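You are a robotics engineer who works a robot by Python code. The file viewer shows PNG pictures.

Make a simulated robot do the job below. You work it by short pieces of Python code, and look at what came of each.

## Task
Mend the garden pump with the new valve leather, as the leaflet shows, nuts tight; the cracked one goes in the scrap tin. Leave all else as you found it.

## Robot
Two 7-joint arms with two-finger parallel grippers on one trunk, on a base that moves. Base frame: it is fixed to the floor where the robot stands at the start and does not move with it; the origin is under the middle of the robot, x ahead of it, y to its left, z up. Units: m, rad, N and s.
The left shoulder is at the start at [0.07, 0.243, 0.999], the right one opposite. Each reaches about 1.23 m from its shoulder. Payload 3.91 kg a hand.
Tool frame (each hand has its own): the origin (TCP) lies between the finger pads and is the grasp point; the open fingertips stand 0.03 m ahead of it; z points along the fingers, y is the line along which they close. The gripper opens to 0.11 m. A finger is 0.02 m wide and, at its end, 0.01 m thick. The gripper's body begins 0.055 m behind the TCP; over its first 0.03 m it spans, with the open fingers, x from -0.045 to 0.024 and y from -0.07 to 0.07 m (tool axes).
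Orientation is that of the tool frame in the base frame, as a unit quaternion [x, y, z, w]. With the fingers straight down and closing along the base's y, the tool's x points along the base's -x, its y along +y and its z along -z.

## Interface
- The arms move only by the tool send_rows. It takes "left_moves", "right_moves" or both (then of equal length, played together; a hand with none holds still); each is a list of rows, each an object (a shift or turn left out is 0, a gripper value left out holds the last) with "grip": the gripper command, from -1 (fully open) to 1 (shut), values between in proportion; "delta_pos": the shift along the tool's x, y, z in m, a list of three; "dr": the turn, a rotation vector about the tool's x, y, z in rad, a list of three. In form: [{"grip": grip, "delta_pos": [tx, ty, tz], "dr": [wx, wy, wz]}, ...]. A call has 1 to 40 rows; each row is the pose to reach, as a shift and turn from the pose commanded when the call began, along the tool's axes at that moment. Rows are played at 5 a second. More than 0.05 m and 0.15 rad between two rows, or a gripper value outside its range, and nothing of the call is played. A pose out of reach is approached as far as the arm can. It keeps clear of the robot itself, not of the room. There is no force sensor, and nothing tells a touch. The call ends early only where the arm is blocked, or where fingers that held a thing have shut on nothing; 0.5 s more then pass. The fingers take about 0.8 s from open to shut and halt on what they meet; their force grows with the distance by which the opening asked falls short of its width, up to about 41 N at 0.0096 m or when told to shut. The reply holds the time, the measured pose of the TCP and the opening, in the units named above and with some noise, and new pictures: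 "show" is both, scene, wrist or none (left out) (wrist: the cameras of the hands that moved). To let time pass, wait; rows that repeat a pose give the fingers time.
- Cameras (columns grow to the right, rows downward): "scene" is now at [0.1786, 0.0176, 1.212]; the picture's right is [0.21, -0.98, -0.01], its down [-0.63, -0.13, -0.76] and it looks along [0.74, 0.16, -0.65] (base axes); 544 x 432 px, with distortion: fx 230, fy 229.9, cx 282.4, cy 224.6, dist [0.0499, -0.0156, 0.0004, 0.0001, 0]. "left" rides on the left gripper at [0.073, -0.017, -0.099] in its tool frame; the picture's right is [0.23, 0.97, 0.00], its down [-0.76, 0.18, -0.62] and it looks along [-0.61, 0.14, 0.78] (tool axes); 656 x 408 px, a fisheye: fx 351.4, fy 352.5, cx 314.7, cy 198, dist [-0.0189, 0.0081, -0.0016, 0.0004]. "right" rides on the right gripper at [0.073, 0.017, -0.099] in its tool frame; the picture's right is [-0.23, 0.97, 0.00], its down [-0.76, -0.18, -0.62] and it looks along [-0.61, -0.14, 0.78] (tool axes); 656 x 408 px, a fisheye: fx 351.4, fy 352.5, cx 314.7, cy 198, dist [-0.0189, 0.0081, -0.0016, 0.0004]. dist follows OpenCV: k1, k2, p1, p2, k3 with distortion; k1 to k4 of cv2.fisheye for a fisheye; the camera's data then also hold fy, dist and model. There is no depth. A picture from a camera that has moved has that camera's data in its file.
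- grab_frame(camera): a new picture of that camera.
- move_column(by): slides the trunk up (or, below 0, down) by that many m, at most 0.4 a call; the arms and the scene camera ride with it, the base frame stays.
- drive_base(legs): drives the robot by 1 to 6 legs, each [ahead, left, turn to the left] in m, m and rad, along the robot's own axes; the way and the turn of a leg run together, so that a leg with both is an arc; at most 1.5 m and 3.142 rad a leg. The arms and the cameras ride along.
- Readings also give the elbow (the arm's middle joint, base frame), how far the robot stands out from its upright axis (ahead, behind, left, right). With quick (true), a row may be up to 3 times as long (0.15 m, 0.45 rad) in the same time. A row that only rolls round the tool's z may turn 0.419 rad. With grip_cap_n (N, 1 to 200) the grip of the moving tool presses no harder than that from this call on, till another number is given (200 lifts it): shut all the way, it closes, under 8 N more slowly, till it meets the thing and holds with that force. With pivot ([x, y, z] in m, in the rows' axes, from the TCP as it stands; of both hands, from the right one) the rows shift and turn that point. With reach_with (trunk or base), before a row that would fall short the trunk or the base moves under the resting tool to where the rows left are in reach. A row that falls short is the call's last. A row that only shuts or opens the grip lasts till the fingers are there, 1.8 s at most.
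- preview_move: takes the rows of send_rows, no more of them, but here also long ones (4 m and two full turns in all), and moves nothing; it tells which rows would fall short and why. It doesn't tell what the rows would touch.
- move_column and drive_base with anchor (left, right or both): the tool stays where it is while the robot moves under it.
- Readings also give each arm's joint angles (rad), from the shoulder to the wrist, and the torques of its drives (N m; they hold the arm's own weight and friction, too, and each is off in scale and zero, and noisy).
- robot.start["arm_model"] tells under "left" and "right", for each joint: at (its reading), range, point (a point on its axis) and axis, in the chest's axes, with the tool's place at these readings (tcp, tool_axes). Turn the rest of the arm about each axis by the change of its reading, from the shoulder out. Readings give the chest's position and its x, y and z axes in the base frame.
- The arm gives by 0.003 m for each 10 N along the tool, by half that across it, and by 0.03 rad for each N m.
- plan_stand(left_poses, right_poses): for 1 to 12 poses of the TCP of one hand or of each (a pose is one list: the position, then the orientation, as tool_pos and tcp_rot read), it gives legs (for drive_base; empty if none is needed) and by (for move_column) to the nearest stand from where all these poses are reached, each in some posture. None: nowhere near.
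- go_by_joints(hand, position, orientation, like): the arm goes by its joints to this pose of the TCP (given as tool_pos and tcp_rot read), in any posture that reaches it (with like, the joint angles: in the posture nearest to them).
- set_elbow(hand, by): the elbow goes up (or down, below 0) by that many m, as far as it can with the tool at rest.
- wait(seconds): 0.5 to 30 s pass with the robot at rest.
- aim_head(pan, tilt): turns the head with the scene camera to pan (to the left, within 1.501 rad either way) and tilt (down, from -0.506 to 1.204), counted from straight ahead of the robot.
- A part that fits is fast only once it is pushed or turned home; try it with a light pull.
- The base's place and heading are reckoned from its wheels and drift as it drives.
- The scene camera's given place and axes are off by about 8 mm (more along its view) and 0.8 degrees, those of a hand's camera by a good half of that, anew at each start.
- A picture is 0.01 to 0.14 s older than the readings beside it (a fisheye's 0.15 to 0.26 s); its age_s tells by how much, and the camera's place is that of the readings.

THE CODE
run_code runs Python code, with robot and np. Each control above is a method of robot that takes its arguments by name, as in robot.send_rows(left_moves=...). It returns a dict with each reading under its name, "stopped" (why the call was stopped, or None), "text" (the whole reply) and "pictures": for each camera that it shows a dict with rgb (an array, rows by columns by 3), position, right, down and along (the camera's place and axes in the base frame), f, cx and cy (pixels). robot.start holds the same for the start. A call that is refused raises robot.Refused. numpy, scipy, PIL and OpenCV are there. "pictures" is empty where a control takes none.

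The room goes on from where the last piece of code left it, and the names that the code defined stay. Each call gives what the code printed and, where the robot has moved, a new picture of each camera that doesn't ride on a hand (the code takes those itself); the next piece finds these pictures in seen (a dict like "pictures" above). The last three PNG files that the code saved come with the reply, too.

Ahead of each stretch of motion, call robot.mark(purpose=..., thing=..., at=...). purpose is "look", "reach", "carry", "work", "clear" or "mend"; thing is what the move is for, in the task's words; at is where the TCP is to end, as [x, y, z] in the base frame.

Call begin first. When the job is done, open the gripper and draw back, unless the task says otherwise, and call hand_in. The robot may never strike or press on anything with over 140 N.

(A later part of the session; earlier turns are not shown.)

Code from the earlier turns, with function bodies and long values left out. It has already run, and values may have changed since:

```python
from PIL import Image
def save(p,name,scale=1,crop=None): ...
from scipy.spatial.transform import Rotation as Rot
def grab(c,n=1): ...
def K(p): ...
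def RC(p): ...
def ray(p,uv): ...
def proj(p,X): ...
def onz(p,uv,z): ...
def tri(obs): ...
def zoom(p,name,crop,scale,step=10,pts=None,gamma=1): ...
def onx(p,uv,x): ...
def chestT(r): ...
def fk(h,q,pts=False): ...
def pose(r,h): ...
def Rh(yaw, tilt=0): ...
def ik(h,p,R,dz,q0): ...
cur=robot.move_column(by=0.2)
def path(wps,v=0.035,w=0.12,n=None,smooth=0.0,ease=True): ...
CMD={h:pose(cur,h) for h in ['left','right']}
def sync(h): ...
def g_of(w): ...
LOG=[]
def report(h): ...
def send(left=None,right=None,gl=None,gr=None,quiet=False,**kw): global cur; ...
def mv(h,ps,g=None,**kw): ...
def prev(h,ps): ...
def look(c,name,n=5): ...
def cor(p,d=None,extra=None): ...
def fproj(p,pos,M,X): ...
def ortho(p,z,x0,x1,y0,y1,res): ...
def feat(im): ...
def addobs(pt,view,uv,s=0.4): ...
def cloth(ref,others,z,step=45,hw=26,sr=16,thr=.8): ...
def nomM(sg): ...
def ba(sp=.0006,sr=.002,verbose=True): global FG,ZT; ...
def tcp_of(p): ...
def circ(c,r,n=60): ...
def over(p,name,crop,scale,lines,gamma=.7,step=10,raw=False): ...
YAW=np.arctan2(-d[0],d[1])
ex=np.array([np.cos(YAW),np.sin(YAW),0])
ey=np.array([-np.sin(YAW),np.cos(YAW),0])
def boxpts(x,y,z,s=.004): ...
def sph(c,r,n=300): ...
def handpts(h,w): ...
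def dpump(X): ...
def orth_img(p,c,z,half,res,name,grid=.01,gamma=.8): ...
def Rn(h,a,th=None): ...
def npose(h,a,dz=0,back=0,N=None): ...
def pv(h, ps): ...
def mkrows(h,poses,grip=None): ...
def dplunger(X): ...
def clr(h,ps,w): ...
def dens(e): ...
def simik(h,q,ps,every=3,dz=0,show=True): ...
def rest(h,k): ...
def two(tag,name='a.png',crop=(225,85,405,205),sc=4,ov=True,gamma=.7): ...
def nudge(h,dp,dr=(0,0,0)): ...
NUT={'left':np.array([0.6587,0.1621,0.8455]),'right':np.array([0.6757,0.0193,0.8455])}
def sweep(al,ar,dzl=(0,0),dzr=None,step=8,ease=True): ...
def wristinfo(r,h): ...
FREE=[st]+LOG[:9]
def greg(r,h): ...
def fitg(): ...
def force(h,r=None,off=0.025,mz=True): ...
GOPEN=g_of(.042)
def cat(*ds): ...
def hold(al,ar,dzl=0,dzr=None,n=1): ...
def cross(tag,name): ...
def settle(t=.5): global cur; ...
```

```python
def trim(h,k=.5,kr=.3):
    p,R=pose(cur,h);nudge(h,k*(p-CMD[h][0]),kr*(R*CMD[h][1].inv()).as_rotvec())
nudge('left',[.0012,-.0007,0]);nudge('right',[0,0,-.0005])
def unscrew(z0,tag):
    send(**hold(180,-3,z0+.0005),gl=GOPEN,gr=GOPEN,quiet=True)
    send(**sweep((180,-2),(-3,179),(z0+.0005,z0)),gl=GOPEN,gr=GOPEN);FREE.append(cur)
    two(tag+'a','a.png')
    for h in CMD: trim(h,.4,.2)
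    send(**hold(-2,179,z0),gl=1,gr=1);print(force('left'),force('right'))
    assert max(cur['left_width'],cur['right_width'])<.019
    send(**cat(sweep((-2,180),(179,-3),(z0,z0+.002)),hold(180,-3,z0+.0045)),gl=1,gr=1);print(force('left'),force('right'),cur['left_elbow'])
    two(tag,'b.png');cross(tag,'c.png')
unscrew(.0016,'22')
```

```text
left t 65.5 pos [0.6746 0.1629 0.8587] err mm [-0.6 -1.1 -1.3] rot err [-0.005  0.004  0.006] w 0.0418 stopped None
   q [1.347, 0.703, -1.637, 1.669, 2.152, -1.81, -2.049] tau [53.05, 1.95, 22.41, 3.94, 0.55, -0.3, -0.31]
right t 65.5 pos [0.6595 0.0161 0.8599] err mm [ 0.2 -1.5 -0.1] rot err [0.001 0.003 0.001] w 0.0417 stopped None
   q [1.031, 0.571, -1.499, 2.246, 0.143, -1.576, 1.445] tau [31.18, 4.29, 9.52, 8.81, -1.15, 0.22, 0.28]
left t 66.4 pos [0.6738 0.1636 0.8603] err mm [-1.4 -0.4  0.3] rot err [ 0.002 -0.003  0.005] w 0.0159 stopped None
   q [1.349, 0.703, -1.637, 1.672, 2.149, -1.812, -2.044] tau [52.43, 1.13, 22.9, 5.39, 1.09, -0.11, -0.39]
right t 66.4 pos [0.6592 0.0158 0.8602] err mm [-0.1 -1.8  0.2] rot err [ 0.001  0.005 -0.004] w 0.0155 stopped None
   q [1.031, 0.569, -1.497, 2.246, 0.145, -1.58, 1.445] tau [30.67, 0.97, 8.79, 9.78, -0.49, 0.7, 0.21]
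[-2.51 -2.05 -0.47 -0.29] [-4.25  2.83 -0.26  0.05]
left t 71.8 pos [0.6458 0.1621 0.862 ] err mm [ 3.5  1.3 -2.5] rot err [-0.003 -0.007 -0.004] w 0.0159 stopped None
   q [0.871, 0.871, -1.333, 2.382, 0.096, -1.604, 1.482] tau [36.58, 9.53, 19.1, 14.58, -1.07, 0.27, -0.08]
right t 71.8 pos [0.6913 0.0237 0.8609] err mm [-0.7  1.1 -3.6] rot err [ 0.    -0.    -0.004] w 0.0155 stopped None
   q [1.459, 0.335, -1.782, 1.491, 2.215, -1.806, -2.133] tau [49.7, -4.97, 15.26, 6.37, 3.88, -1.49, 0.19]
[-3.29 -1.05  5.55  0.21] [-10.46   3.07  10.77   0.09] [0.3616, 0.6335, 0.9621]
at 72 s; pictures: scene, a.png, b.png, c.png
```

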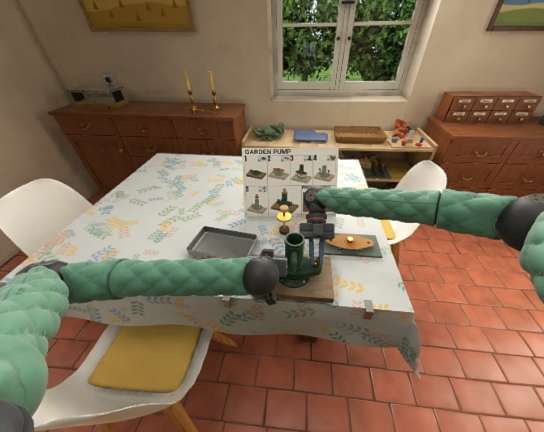

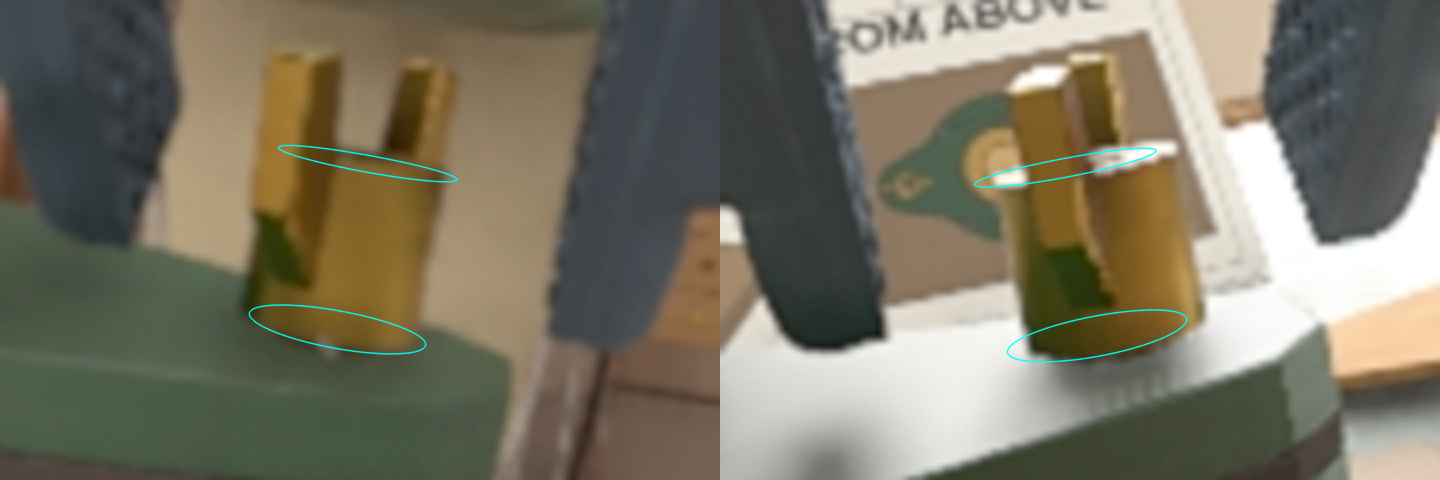

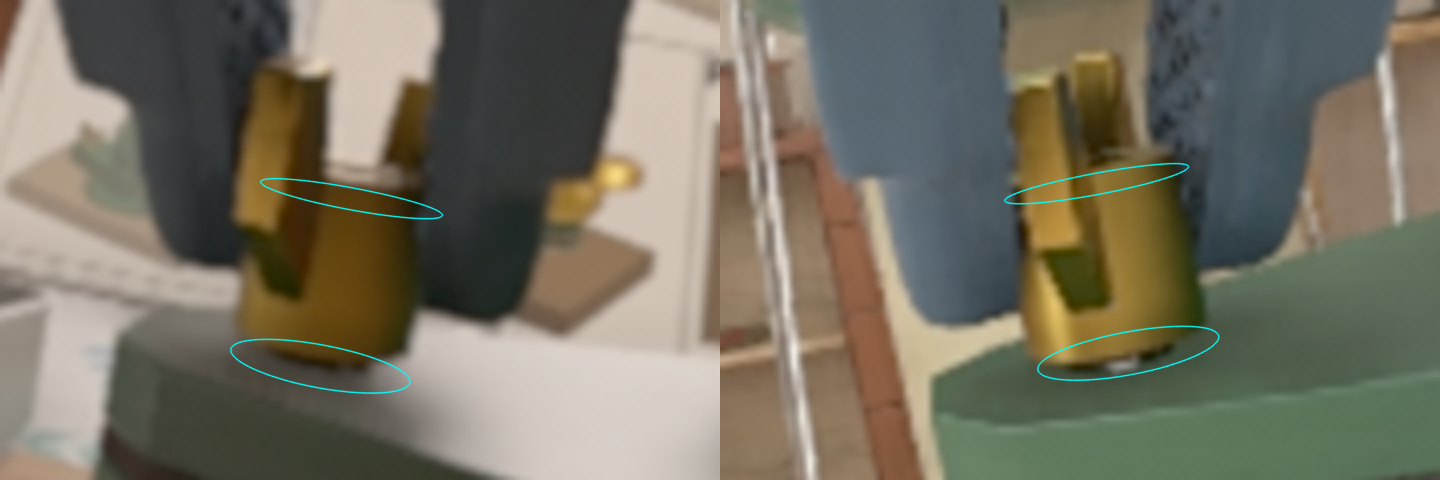

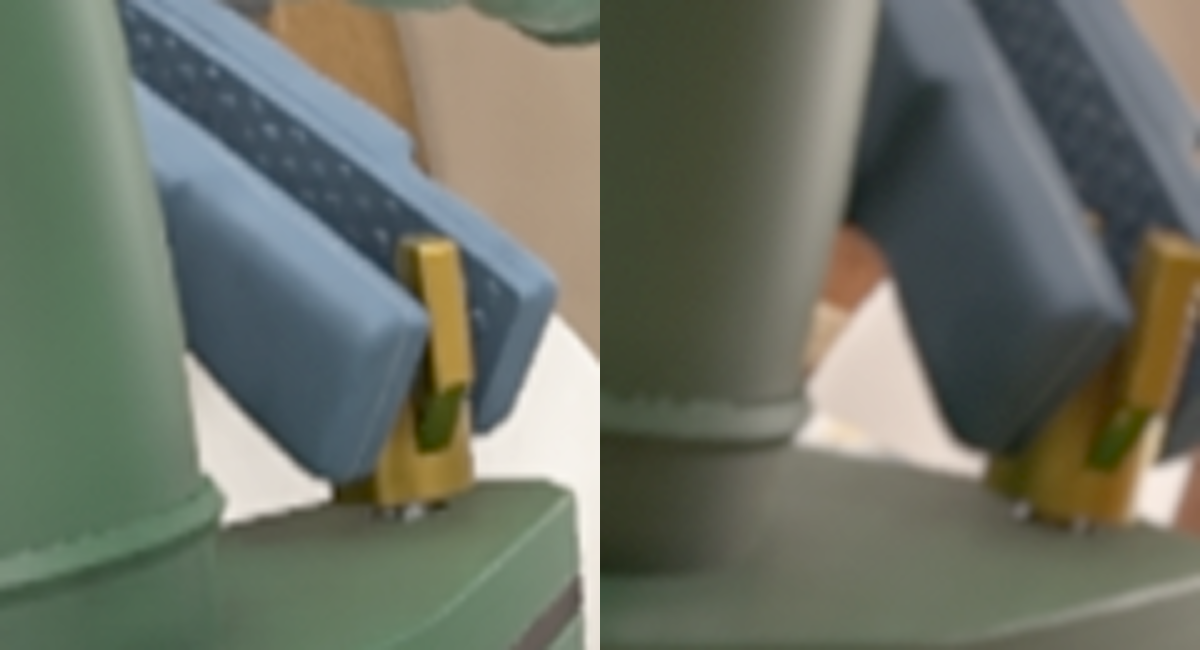

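```python
NUT['left'][0]=0.6597;NUT['right'][0]=0.6762
fitg()
unscrew(.0021,'23')
```

```text
left t 79.9 pos [0.6768 0.1647 0.8617] err mm [0.6 0.7 1.2] rot err [-0.003  0.006  0.   ] w 0.0416 stopped None
   q [1.377, 0.7, -1.676, 1.665, 2.169, -1.798, -2.065] tau [53.62, 2.41, 21.98, 3.93, 0.74, -0.16, -0.2]
right t 79.9 pos [0.6584 0.0164 0.8615] err mm [-1.4 -1.2  1. ] rot err [0.    0.001 0.002] w 0.0421 stopped None
   q [1.026, 0.569, -1.494, 2.246, 0.14, -1.578, 1.438] tau [31.29, 3.7, 9.82, 7.4, -1.17, 0.2, 0.28]
left t 80.6 pos [0.6761 0.166  0.8606] err mm [-0.1  2.   0.1] rot err [-0.002 -0.     0.002] w 0.0159 stopped None
   q [1.377, 0.7, -1.674, 1.665, 2.164, -1.796, -2.065] tau [51.15, -0.27, 22.73, 5.47, 0.69, 0.45, -0.1]
right t 80.6 pos [0.6593 0.0168 0.8617] err mm [-0.5 -0.8  1.2] rot err [ 0.     0.003 -0.002] w 0.016 stopped None
   q [1.025, 0.569, -1.492, 2.244, 0.141, -1.576, 1.438] tau [31.54, 5.23, 9.66, 6.53, -0.92, 0.07, 0.35]
[-1.61 -2.35 -2.83  0.18] [ 1.53  0.91 -2.61 -0.16]
left t 86.0 pos [0.6437 0.1613 0.8622] err mm [ 0.4  0.5 -2.8] rot err [-0.001  0.004  0.008] w 0.0159 stopped None
   q [0.911, 0.869, -1.377, 2.382, 0.115, -1.618, 1.513] tau [41.38, 7.29, 24.15, 14.08, -2.44, 0.83, 0.01]
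right t 86.0 pos [0.6907 0.0226 0.8602] err mm [-1.8  0.  -4.8] rot err [-0.003  0.002 -0.   ] w 0.0159 stopped None
   q [1.454, 0.333, -1.777, 1.485, 2.21, -1.817, -2.135] tau [49.46, -6.22, 16.43, 2.9, 2.39, 1.12, 0.0]
[ 1.2  -3.78 10.88  0.38] [ 0.47 12.33  4.34  0.39] [0.3715, 0.6333, 0.9743]
at 86 s; pictures: scene, a.png, b.png, c.png
```

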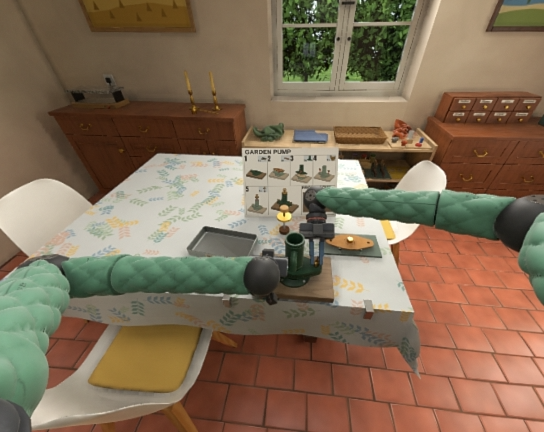

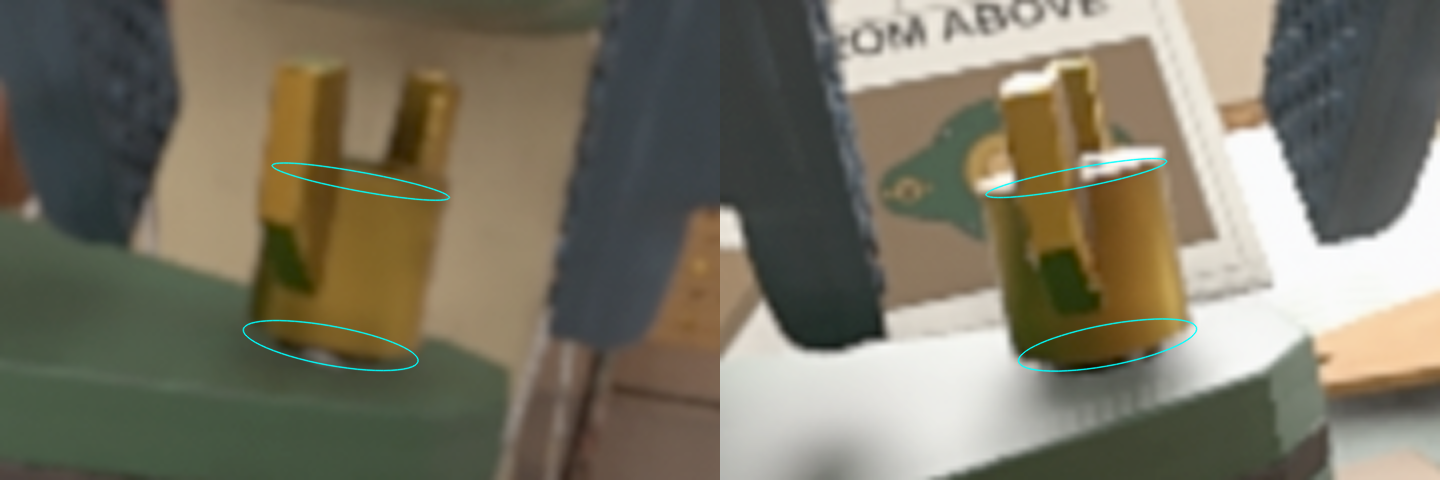

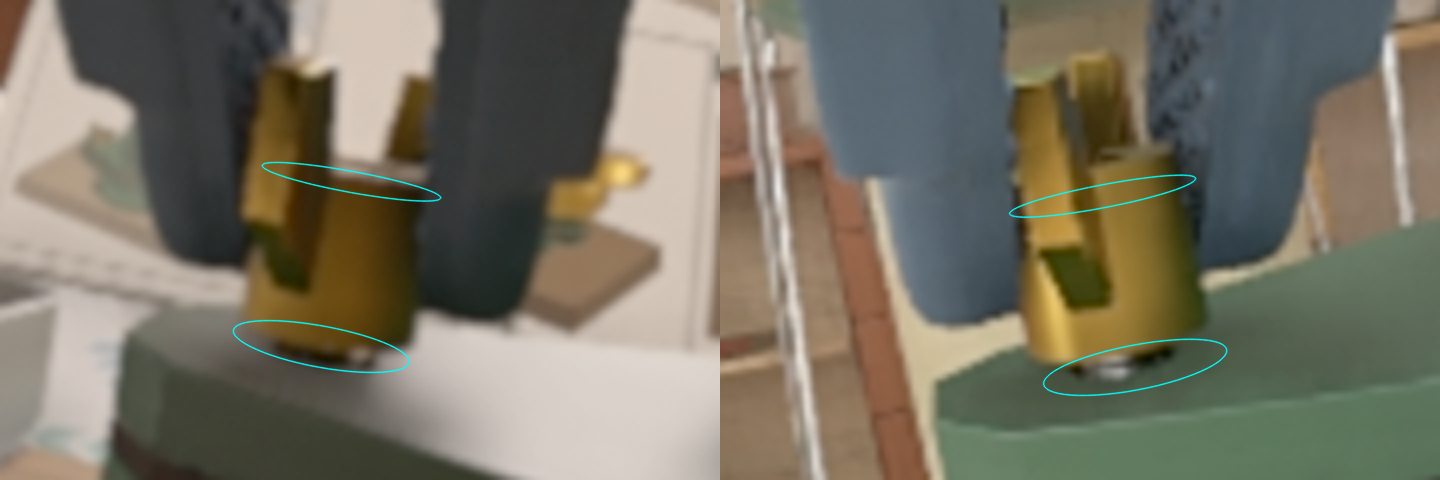

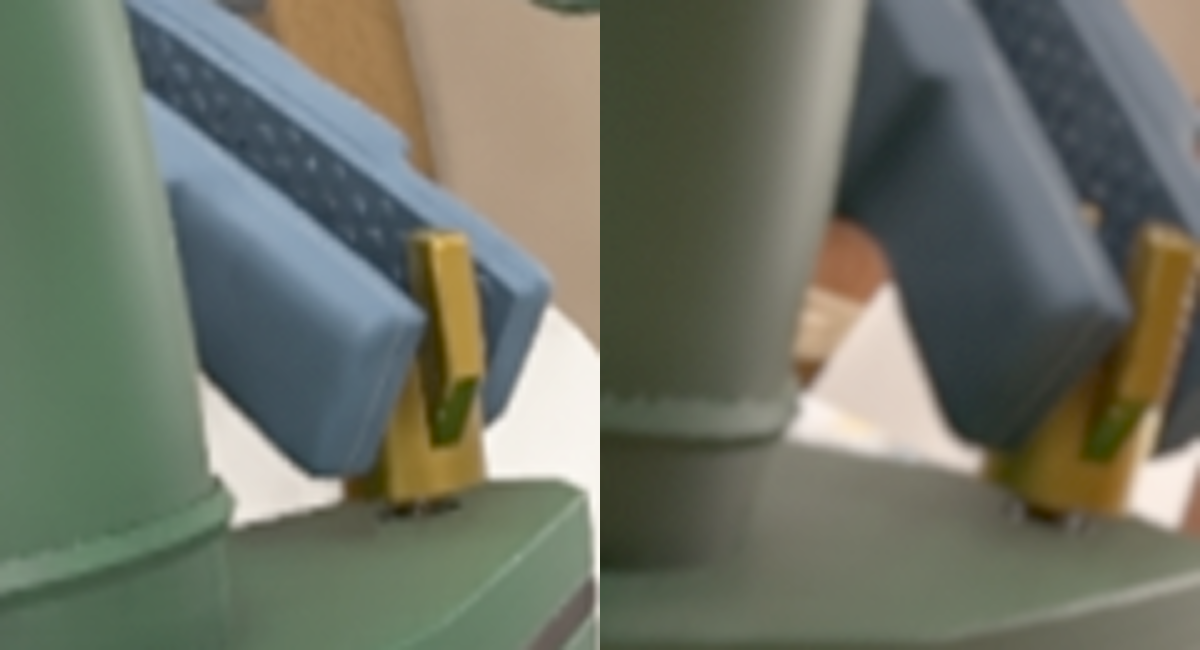

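```python
NUT['left'][1]=0.1631;NUT['right'][1]=0.0193
unscrew(.0025,'24')
```

```text
left t 93.8 pos [0.6749 0.1619 0.8605] err mm [-1.3 -2.5 -0.4] rot err [-0.002  0.004  0.002] w 0.0418 stopped None
   q [1.429, 0.693, -1.745, 1.667, 2.199, -1.763, -2.086] tau [51.08, 1.91, 23.29, 4.95, 0.73, -0.04, -0.38]
right t 93.8 pos [0.6603 0.0169 0.8619] err mm [ 0.5 -0.2  1. ] rot err [ 0.002 -0.001  0.003] w 0.0419 stopped None
   q [1.04, 0.574, -1.503, 2.248, 0.148, -1.571, 1.447] tau [31.31, 2.88, 9.64, 7.62, -1.16, 0.16, 0.22]
left t 94.6 pos [0.6752 0.1646 0.8613] err mm [-1.   0.2  0.4] rot err [-0.002  0.002  0.002] w 0.016 stopped None
   q [1.428, 0.696, -1.744, 1.667, 2.197, -1.761, -2.086] tau [52.21, 1.49, 21.84, 0.83, 0.62, -0.04, -0.43]
right t 94.6 pos [0.6593 0.0176 0.8616] err mm [-0.5  0.5  0.7] rot err [ 0.005  0.004 -0.004] w 0.0161 stopped None
   q [1.035, 0.571, -1.501, 2.244, 0.147, -1.576, 1.452] tau [30.74, 7.28, 9.37, 7.45, -0.63, -0.84, 0.4]
[-0.96 -1.36 -1.9  -0.3 ] [-2.14 -3.35 -1.64 -0.24]
left t 100.2 pos [0.6439 0.1612 0.8622] err mm [ 0.6  0.  -3.2] rot err [ 0.     0.002 -0.002] w 0.016 stopped None
   q [0.967, 0.88, -1.44, 2.382, 0.126, -1.6, 1.548] tau [40.29, 14.6, 22.59, 9.69, -2.11, -1.6, 0.07]
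right t 100.2 pos [0.6923 0.0219 0.8631] err mm [-0.2 -0.2 -2.3] rot err [-0.003  0.001 -0.005] w 0.016 stopped None
   q [1.456, 0.335, -1.78, 1.489, 2.213, -1.808, -2.133] tau [50.44, 3.4, 14.55, 3.56, 1.97, -2.81, 0.17]
[1.53 6.87 7.14 0.48] [-2.96 -5.69  9.88  0.13] [0.3791, 0.6376, 0.9926]
at 100 s; pictures: scene, a.png, b.png, c.png
```

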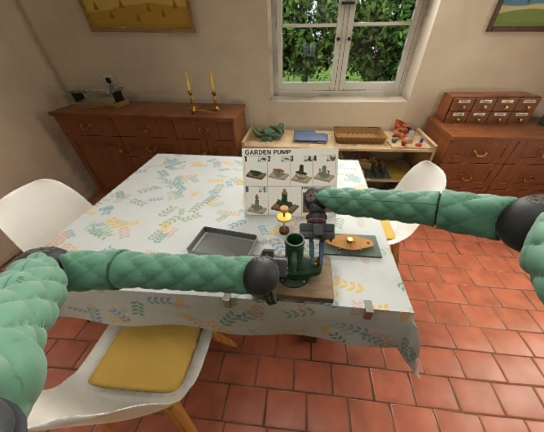

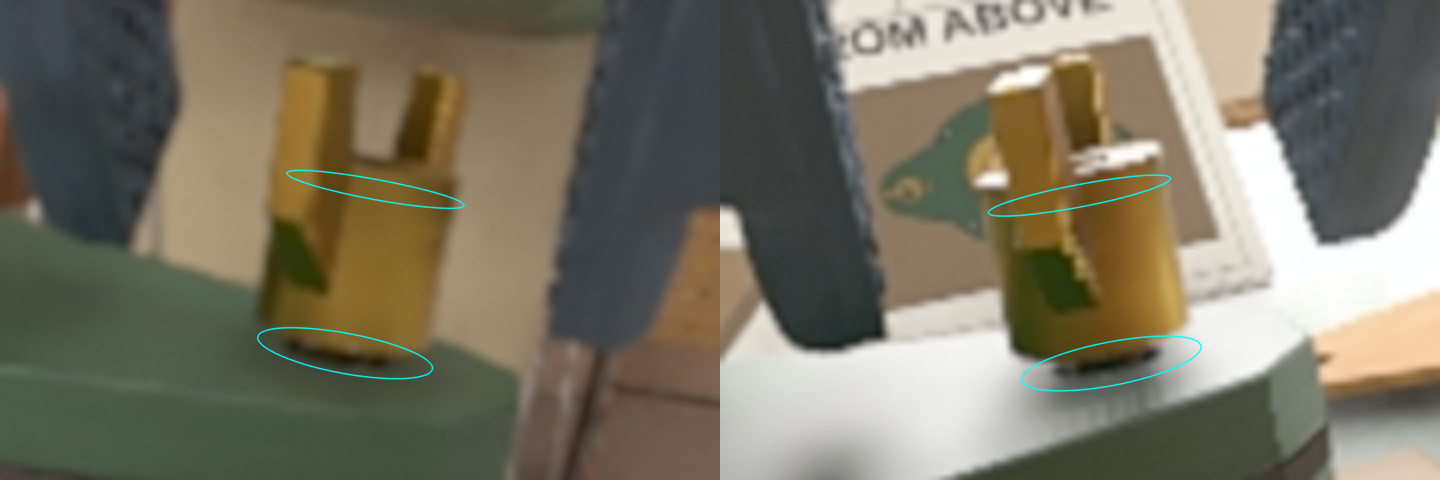

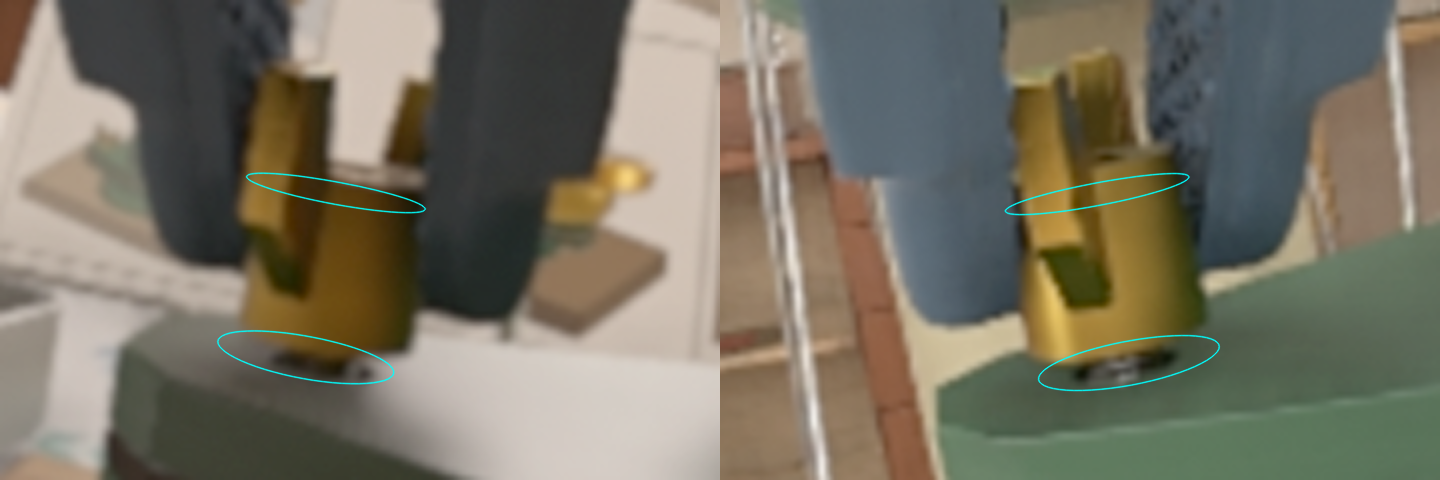

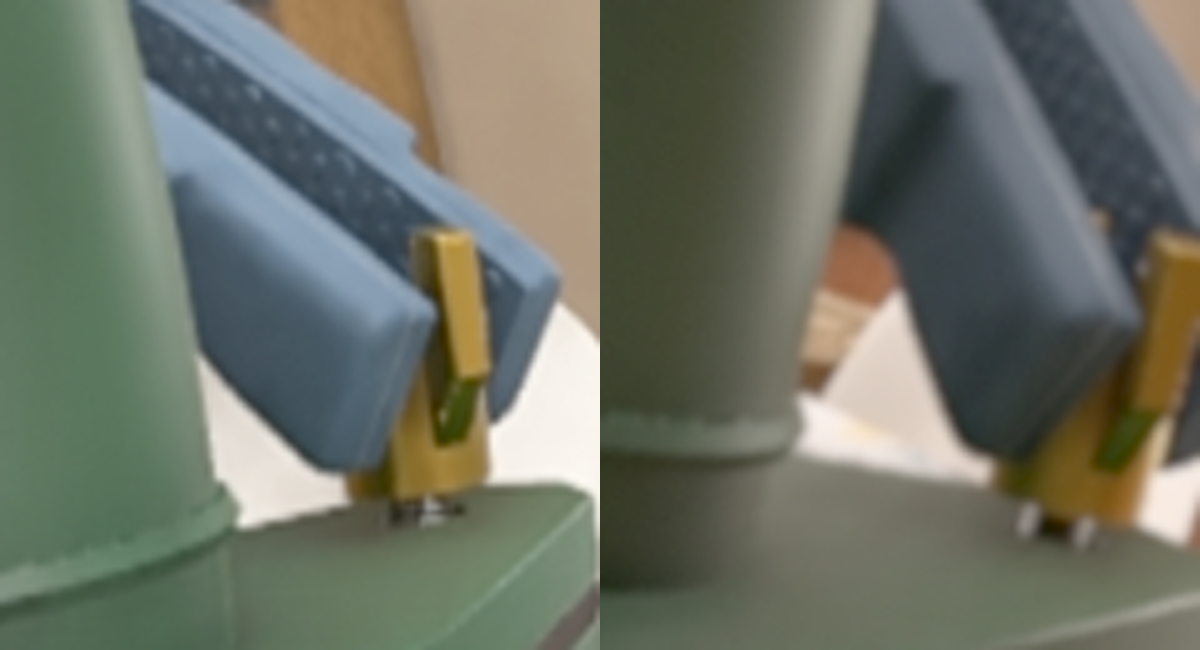

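```python
NUT['left'][1]=0.1629;NUT['right'][1]=0.0195
unscrew(.003,'25')
simik('left',cur['left_joint angles'],[npose('left',a) for a in range(180,-1,-5)],3)
```

```text
left t 107.7 pos [0.6768 0.1653 0.8617] err mm [0.6 1.1 0.3] rot err [ 0.004 -0.004  0.004] w 0.0416 stopped None
   q [1.44, 0.695, -1.761, 1.667, 2.199, -1.754, -2.089] tau [53.05, 0.04, 21.77, 3.8, 0.46, -0.06, -0.25]
right t 107.7 pos [0.6602 0.0175 0.8598] err mm [ 0.4  0.2 -1.6] rot err [0.007 0.001 0.003] w 0.0417 stopped None
   q [1.005, 0.569, -1.473, 2.243, 0.134, -1.569, 1.424] tau [31.33, 4.24, 9.84, 9.7, -1.09, 0.25, 0.15]
left t 108.5 pos [0.6761 0.1635 0.8608] err mm [-0.1 -0.7 -0.6] rot err [0.001 0.    0.003] w 0.016 stopped None
   q [1.436, 0.696, -1.758, 1.667, 2.201, -1.752, -2.091] tau [53.87, 4.6, 22.95, 4.12, 0.68, -1.17, -0.29]
right t 108.5 pos [0.659  0.0174 0.8619] err mm [-0.8  0.1  0.5] rot err [0.    0.001 0.002] w 0.0162 stopped None
   q [1.007, 0.567, -1.473, 2.244, 0.134, -1.578, 1.421] tau [31.22, 5.41, 9.51, 8.35, -1.13, -0.08, 0.28]
[-1.98  3.52  1.66 -0.1 ] [-0.47 -0.65 -0.06 -0.05]
left t 114.2 pos [0.6445 0.1624 0.8647] err mm [ 1.2  1.4 -1.2] rot err [ 0.    -0.003  0.002] w 0.016 stopped None
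   q [1.025, 0.883, -1.499, 2.382, 0.136, -1.599, 1.587] tau [36.51, 8.62, 17.3, 8.18, -0.68, -0.25, -0.23]
right t 114.2 pos [0.6901 0.0224 0.8653] err mm [-2.4  0.1 -0.6] rot err [-0.003 -0.    -0.002] w 0.0157 stopped None
   q [1.435, 0.337, -1.745, 1.487, 2.194, -1.833, -2.119] tau [46.99, -2.42, 13.77, 2.23, 1.42, 0.4, 0.15]
[ 2.68  1.91 -1.75 -0.  ] [0.28 6.14 1.02 0.16] [0.3892, 0.6364, 1.0063]
[ 1.02  0.88 -1.5   2.38  0.13 -1.59  1.59] [0.42 0.64 0.99]
[ 1.05  0.98 -1.54  2.39  0.15 -1.3   1.44] [0.39 0.67 1.03]
[ 1.1   1.07 -1.57  2.38  0.22 -1.    1.25] [0.36 0.7  1.06]
[ 1.18  1.13 -1.64  2.34  0.38 -0.7   1.  ] [0.35 0.72 1.09]
[ 1.35  1.15 -1.81  2.27  0.69 -0.44  0.6 ] [0.35 0.72 1.13]
[ 1.76  1.06 -2.26  2.19  1.4  -0.17 -0.12] [0.4  0.7  1.22]
[ 1.59  1.09 -2.03  2.1   2.13 -0.43 -1.02] [0.39 0.71 1.18]
[ 1.51  1.06 -1.91  2.    2.29 -0.69 -1.32] [0.4  0.7  1.16]
[ 1.49  0.99 -1.86  1.91  2.36 -0.93 -1.52] [0.43 0.68 1.15]
[ 1.49  0.92 -1.85  1.83  2.38 -1.15 -1.68] [0.46 0.65 1.15]
[ 1.49  0.84 -1.85  1.76  2.37 -1.35 -1.83] [0.49 0.62 1.15]
[ 1.51  0.76 -1.86  1.7   2.33 -1.52 -1.97] [0.52 0.59 1.15]
[ 1.52  0.68 -1.88  1.67  2.26 -1.67 -2.12] [0.55 0.56 1.15]
[ 1.52  0.68 -1.88  1.67  2.26 -1.67 -2.12] [0.55 0.56 1.15]
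at 114 s; pictures: scene, a.png, b.png, c.png
```

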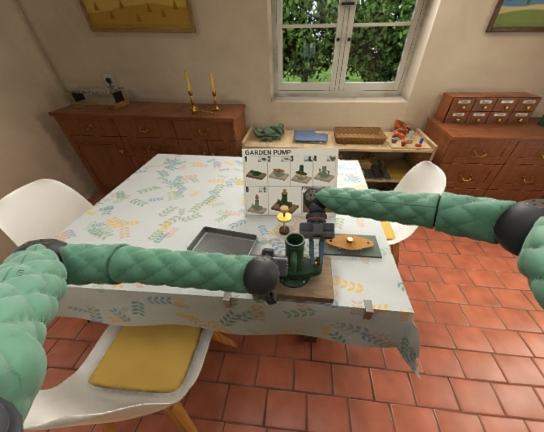

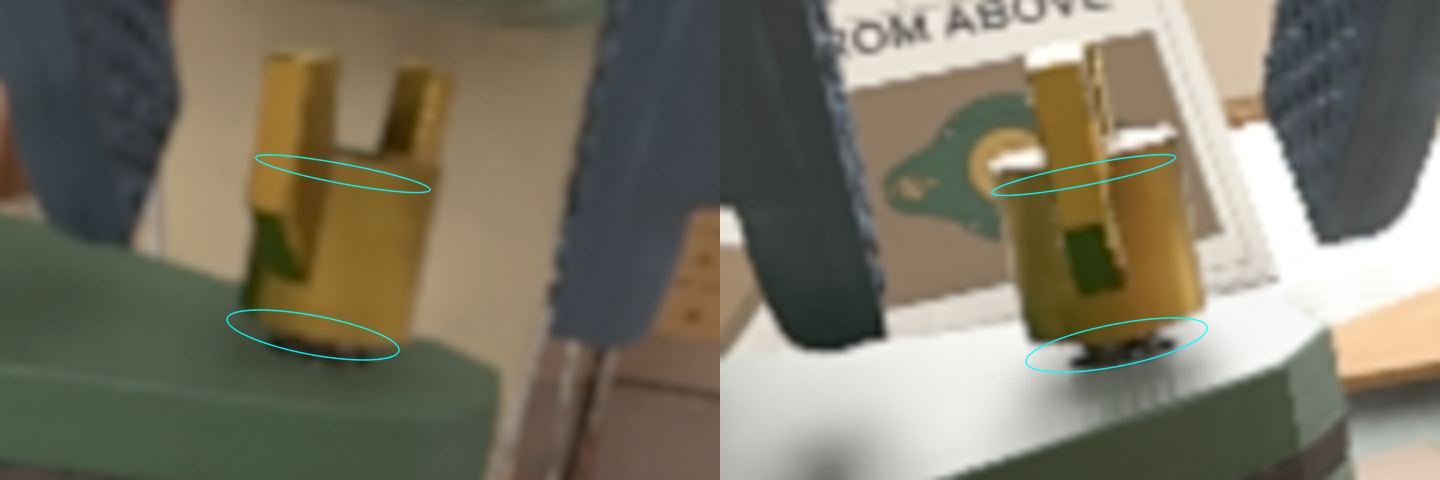

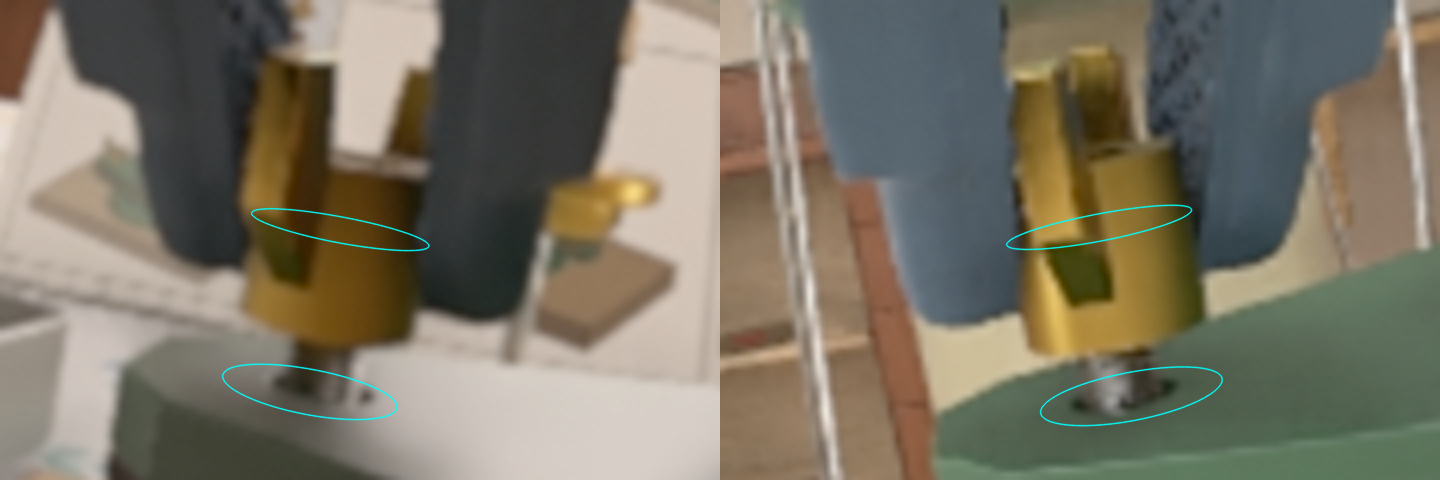

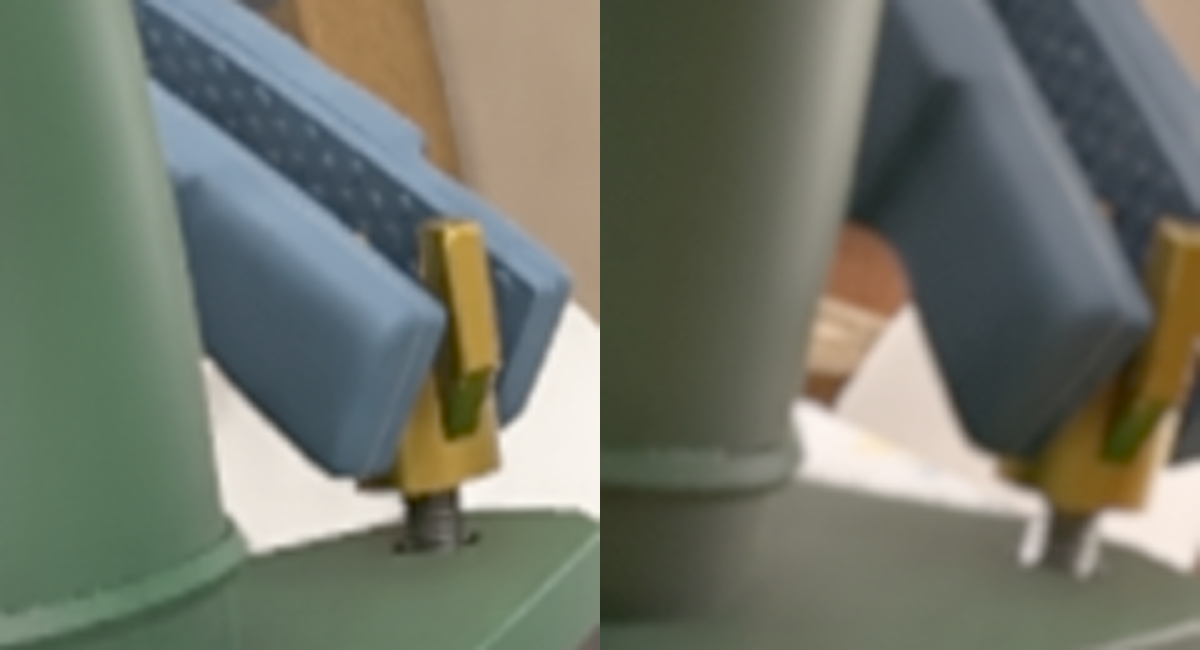

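```python
robot.mark(purpose='carry',thing='both wing nuts, to the board',at=[0.74,-0.01,0.815])
send(**cat(*[hold(180,-3,z) for z in(.012,.019,.026,.030)]),gl=1,gr=1);FREE.append(cur)
two('26','a.png',crop=(225,35,405,205))
zoom(L9,'t1.png',(470,0,550,60),8);zoom(R6,'t2.png',(100,0,180,60),8)
zoom(L3,'t3.png',(380,120,460,180),8);zoom(L3,'t4.png',(140,70,220,130),8)
def tile(rows,name):
    import os
    Image.fromarray(np.vstack([np.hstack([np.array(Image.open(t)) for t in r]) for r in rows])).save(name)
    for r in rows:
        for t in r: os.remove(t)
tile([['t1.png','t2.png'],['t3.png','t4.png']],'b.png')
```

```text
left t 115.5 pos [0.6421 0.1621 0.8876] err mm [-1.2  1.1 -0.8] rot err [ 0.    -0.003  0.002] w 0.016 stopped None
   q [1.061, 0.885, -1.485, 2.407, 0.182, -1.625, 1.58] tau [35.34, 8.16, 17.87, 8.17, -0.86, 0.28, -0.41]
right t 115.5 pos [0.6933 0.0236 0.8881] err mm [ 0.8  1.3 -0.3] rot err [-0.002  0.003 -0.003] w 0.0157 stopped None
   q [1.463, 0.342, -1.74, 1.503, 2.224, -1.841, -2.103] tau [46.47, 0.36, 12.12, 1.56, 0.81, -0.65, 0.22]
at 115 s; pictures: scene, a.png, b.png
```

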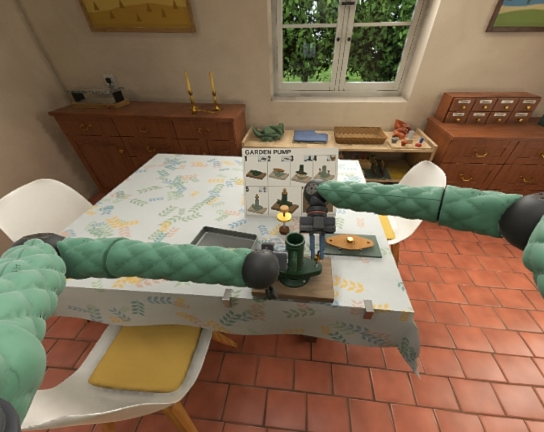

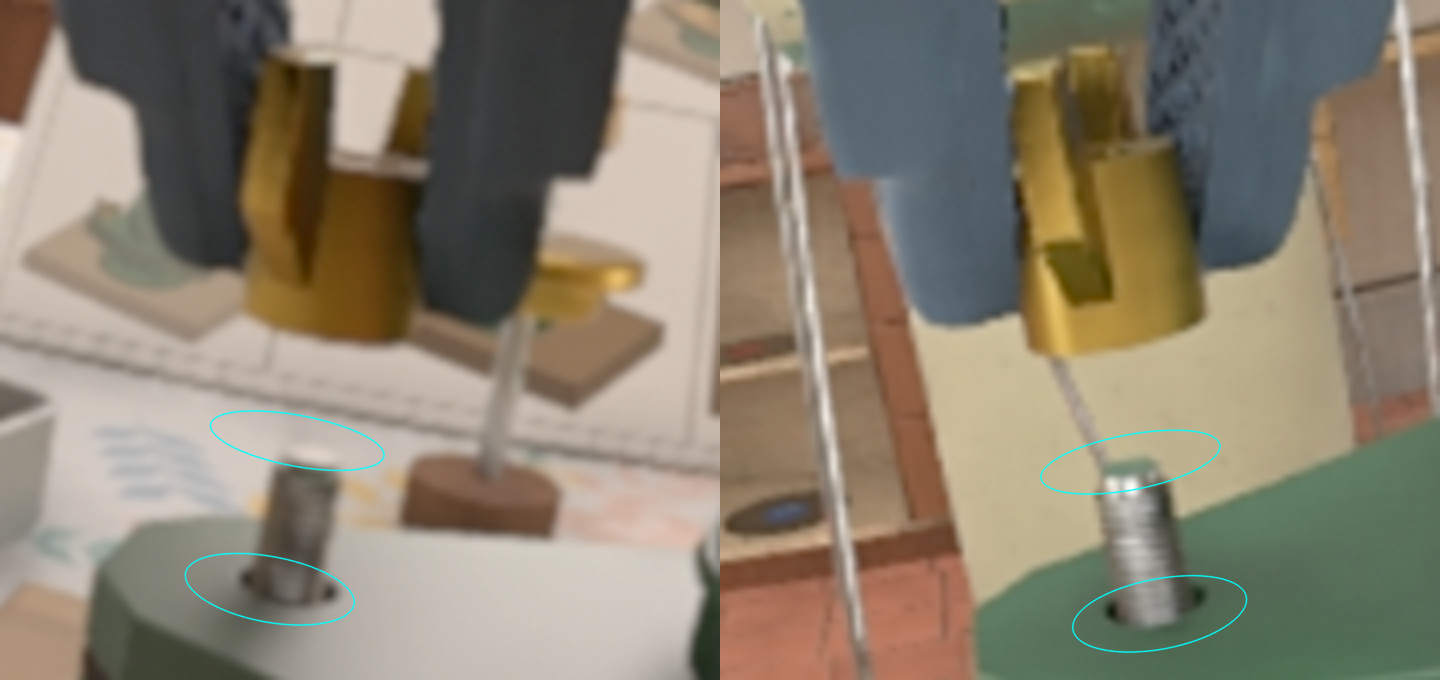

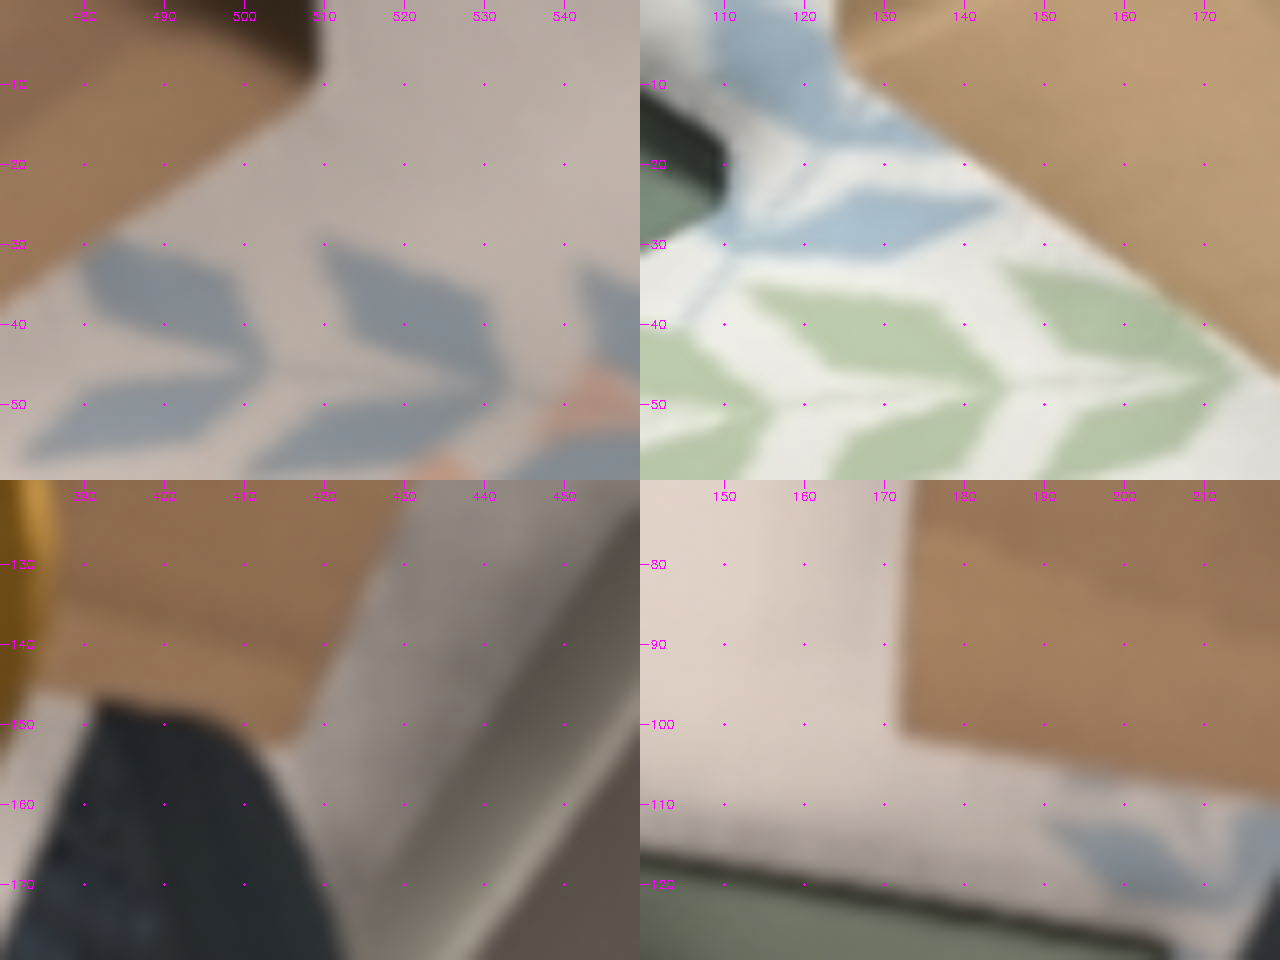

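```python
addobs('bFL','L9',(509.8,10.5),.8);addobs('bFL','L3',(416.3,153.3),.6);addobs('bFL','L2',(400.2,117.6),.6)
addobs('bFR','R6',(123.8,8.3),.8);addobs('bFR','L3',(171.7,101.7),.6);addobs('bFR','L2',(191,74.3),.6)
ba(sp=.0008,sr=.003)
```

```text
ZT 0.7545348520761862 finger [0.0094 0.0012 0.0291] med res 0.12882808988514682
scene [-0.0014  0.0004 -0.0087  0.0001  0.0013  0.0058]
left [-0.0003 -0.0017  0.0007 -0.0013 -0.001   0.0003]
right [ 0.0018 -0.003   0.0054 -0.0054 -0.0082  0.004 ]
   L0 [ 0.1  0.6 -0.7 -1.1 -0.6 -0.3]
   L1 [-0.5 -1.   0.3 -1.1  2.5  0.7]
   L2 [ 0.1  0.  -1.   0.1 -0.4  0.6]
   L3 [-0.1  0.1  1.5  1.1 -0.8 -0.5]
   L5 [ 0.1  0.1 -0.4  0.8 -0.1 -1.1]
   L6 [-0.4  0.3 -0.1  1.7  0.6 -0.1]
   L9 [ 0.3  0.2  0.3 -0.4 -0.5  0.4]
   R0 [-0.1 -0.  -0.1 -0.7  0.6  0. ]
   R1 [ 0.2 -0.4 -0.2 -3.6 -0.4 -3.2]
   R6 [ 0.4  0.1  0.3  2.3 -0.5  1.2]
   S0 [-0.1  0.1 -0.2  0.2 -0.2 -0. ]
   S1 [-0.  -0.1  0.3  0.1  0.3 -0.4]
nutL [0.6587 0.162  0.8456]
nutR [0.6753 0.0192 0.8457]
knob [0.6657 0.09   0.9958]
cap [0.6651 0.09   0.9526]
holeL [ 0.8617 -0.026   0.7731]
holeR [ 0.8784 -0.169   0.7737]
wt [ 0.8704 -0.0974  0.7882]
bNL [0.5619 0.2051 0.7885]
bNR [ 0.5956 -0.0468  0.7843]
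matFL [0.9149 0.0222 0.7609]
scL [0.627  0.1223 0.7902]
scR [0.6349 0.0506 0.7909]
bFL [0.7345 0.2283 0.7813]
bFR [ 0.7651 -0.0276  0.7809]
at 115 s; pictures: none, as the robot has not moved
```

```python
C3=np.r_[0.667,0.0907,0]
PARK={'left':C3-.045*ex+.108*ey+[0,0,.8455],'right':C3+.047*ex-.108*ey+[0,0,.8455]}
AE={'left':180,'right':-3}
ps={}
for h in PARK:
    a=path([CMD[h],npose(h,AE[h],.026,N=PARK[h]),npose(h,AE[h],-.040,N=PARK[h])],smooth=.025,n=7)
    ps[h]=a+[npose(h,AE[h],z,N=PARK[h]) for z in(-.045,-.048)]
send(**ps,gl=1,gr=1);print(force('left'),force('right'))
two('27','a.png',crop=(225,65,405,205),ov=False)
```

```text
left t 117.7 pos [0.5934 0.1912 0.8116] err mm [0.  0.4 1.2] rot err [-0.    -0.005  0.004] w 0.016 stopped None
   q [0.93, 0.958, -1.578, 2.419, -0.014, -1.555, 1.648] tau [29.89, 11.36, 13.17, 9.99, 0.13, 0.33, -0.25]
right t 117.7 pos [ 0.74   -0.0072  0.8107] err mm [-2.5  1.2  0.3] rot err [-0.003  0.002 -0.005] w 0.0157 stopped None
   q [1.431, 0.307, -1.838, 1.319, 2.171, -1.836, -2.29] tau [46.32, -1.09, 9.89, 1.32, 0.39, -0.33, 0.14]
[ 3.03 -0.38 -6.75 -0.04] [-0.18  1.23 -3.15  0.19]
at 118 s; pictures: scene, a.png
```

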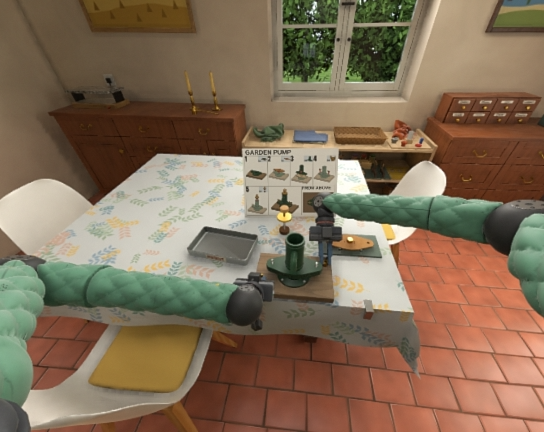

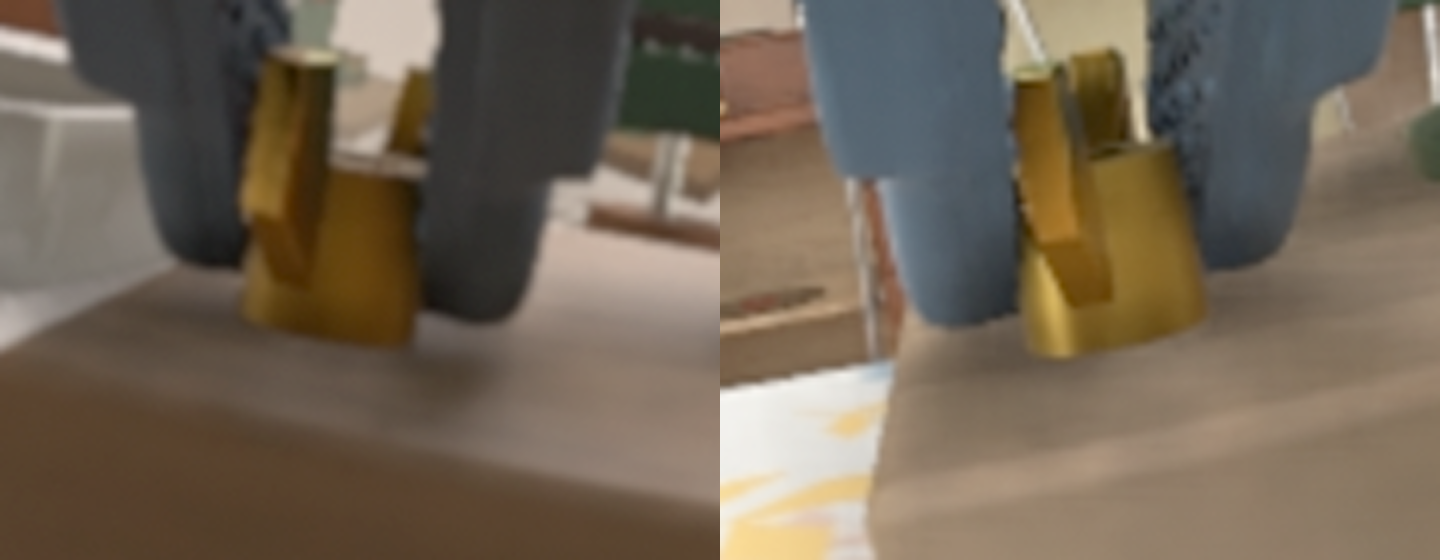

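```python
NSET={h:CMD[h] for h in CMD}
robot.mark(purpose='clear',thing='both wing nuts',at=list(CMD['right'][0]))
gs=[g_of(.016),g_of(.026),g_of(.036)]
send(left=[CMD['left']]*3,right=[CMD['right']]*3,gl=gs,gr=gs);FREE.append(cur)
two('28','a.png',crop=(225,65,405,205),ov=False)
for h in CMD: trim(h,.5,.2)
RB=Rh(YAW)*Rot.from_euler('z',np.pi)
p0,R0_=CMD['right']
pr=path([CMD['right'],(p0+[.015,0,.05],R0_),(np.array([.71,.045,1.01]),Rn('right',0,np.radians(15))),(C3+[0,0,1.012],RB),(C3+[0,0,.99],RB)],smooth=.03)
clr('right',pr,.08);pv('right',pr+[(C3+[0,0,.93],RB)])
```

```text
left t 119.5 pos [0.5937 0.1915 0.8107] err mm [0.3 0.7 0.3] rot err [-0.003  0.002  0.005] w 0.0354 stopped None
   q [0.93, 0.958, -1.574, 2.417, -0.007, -1.555, 1.649] tau [32.43, 11.12, 17.26, 10.97, -0.54, 0.23, 0.05]
right t 119.5 pos [ 0.7399 -0.0075  0.8108] err mm [-2.6  0.9  0.4] rot err [-0.001 -0.004 -0.003] w 0.0359 stopped None
   q [1.433, 0.309, -1.836, 1.323, 2.168, -1.834, -2.286] tau [46.6, -0.18, 11.87, 1.33, 0.66, -0.63, 0.22]
right pump [38, 40, 32, 21, 11, 2, 16, 30, 35, 31, 18] 
 plunger [91, 101, 115, 129, 143, 166, 194, 207, 216, 224, 220] 
 zmin 0.7997572472275227
right every row is in reach
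at 119 s; pictures: scene, a.png
```

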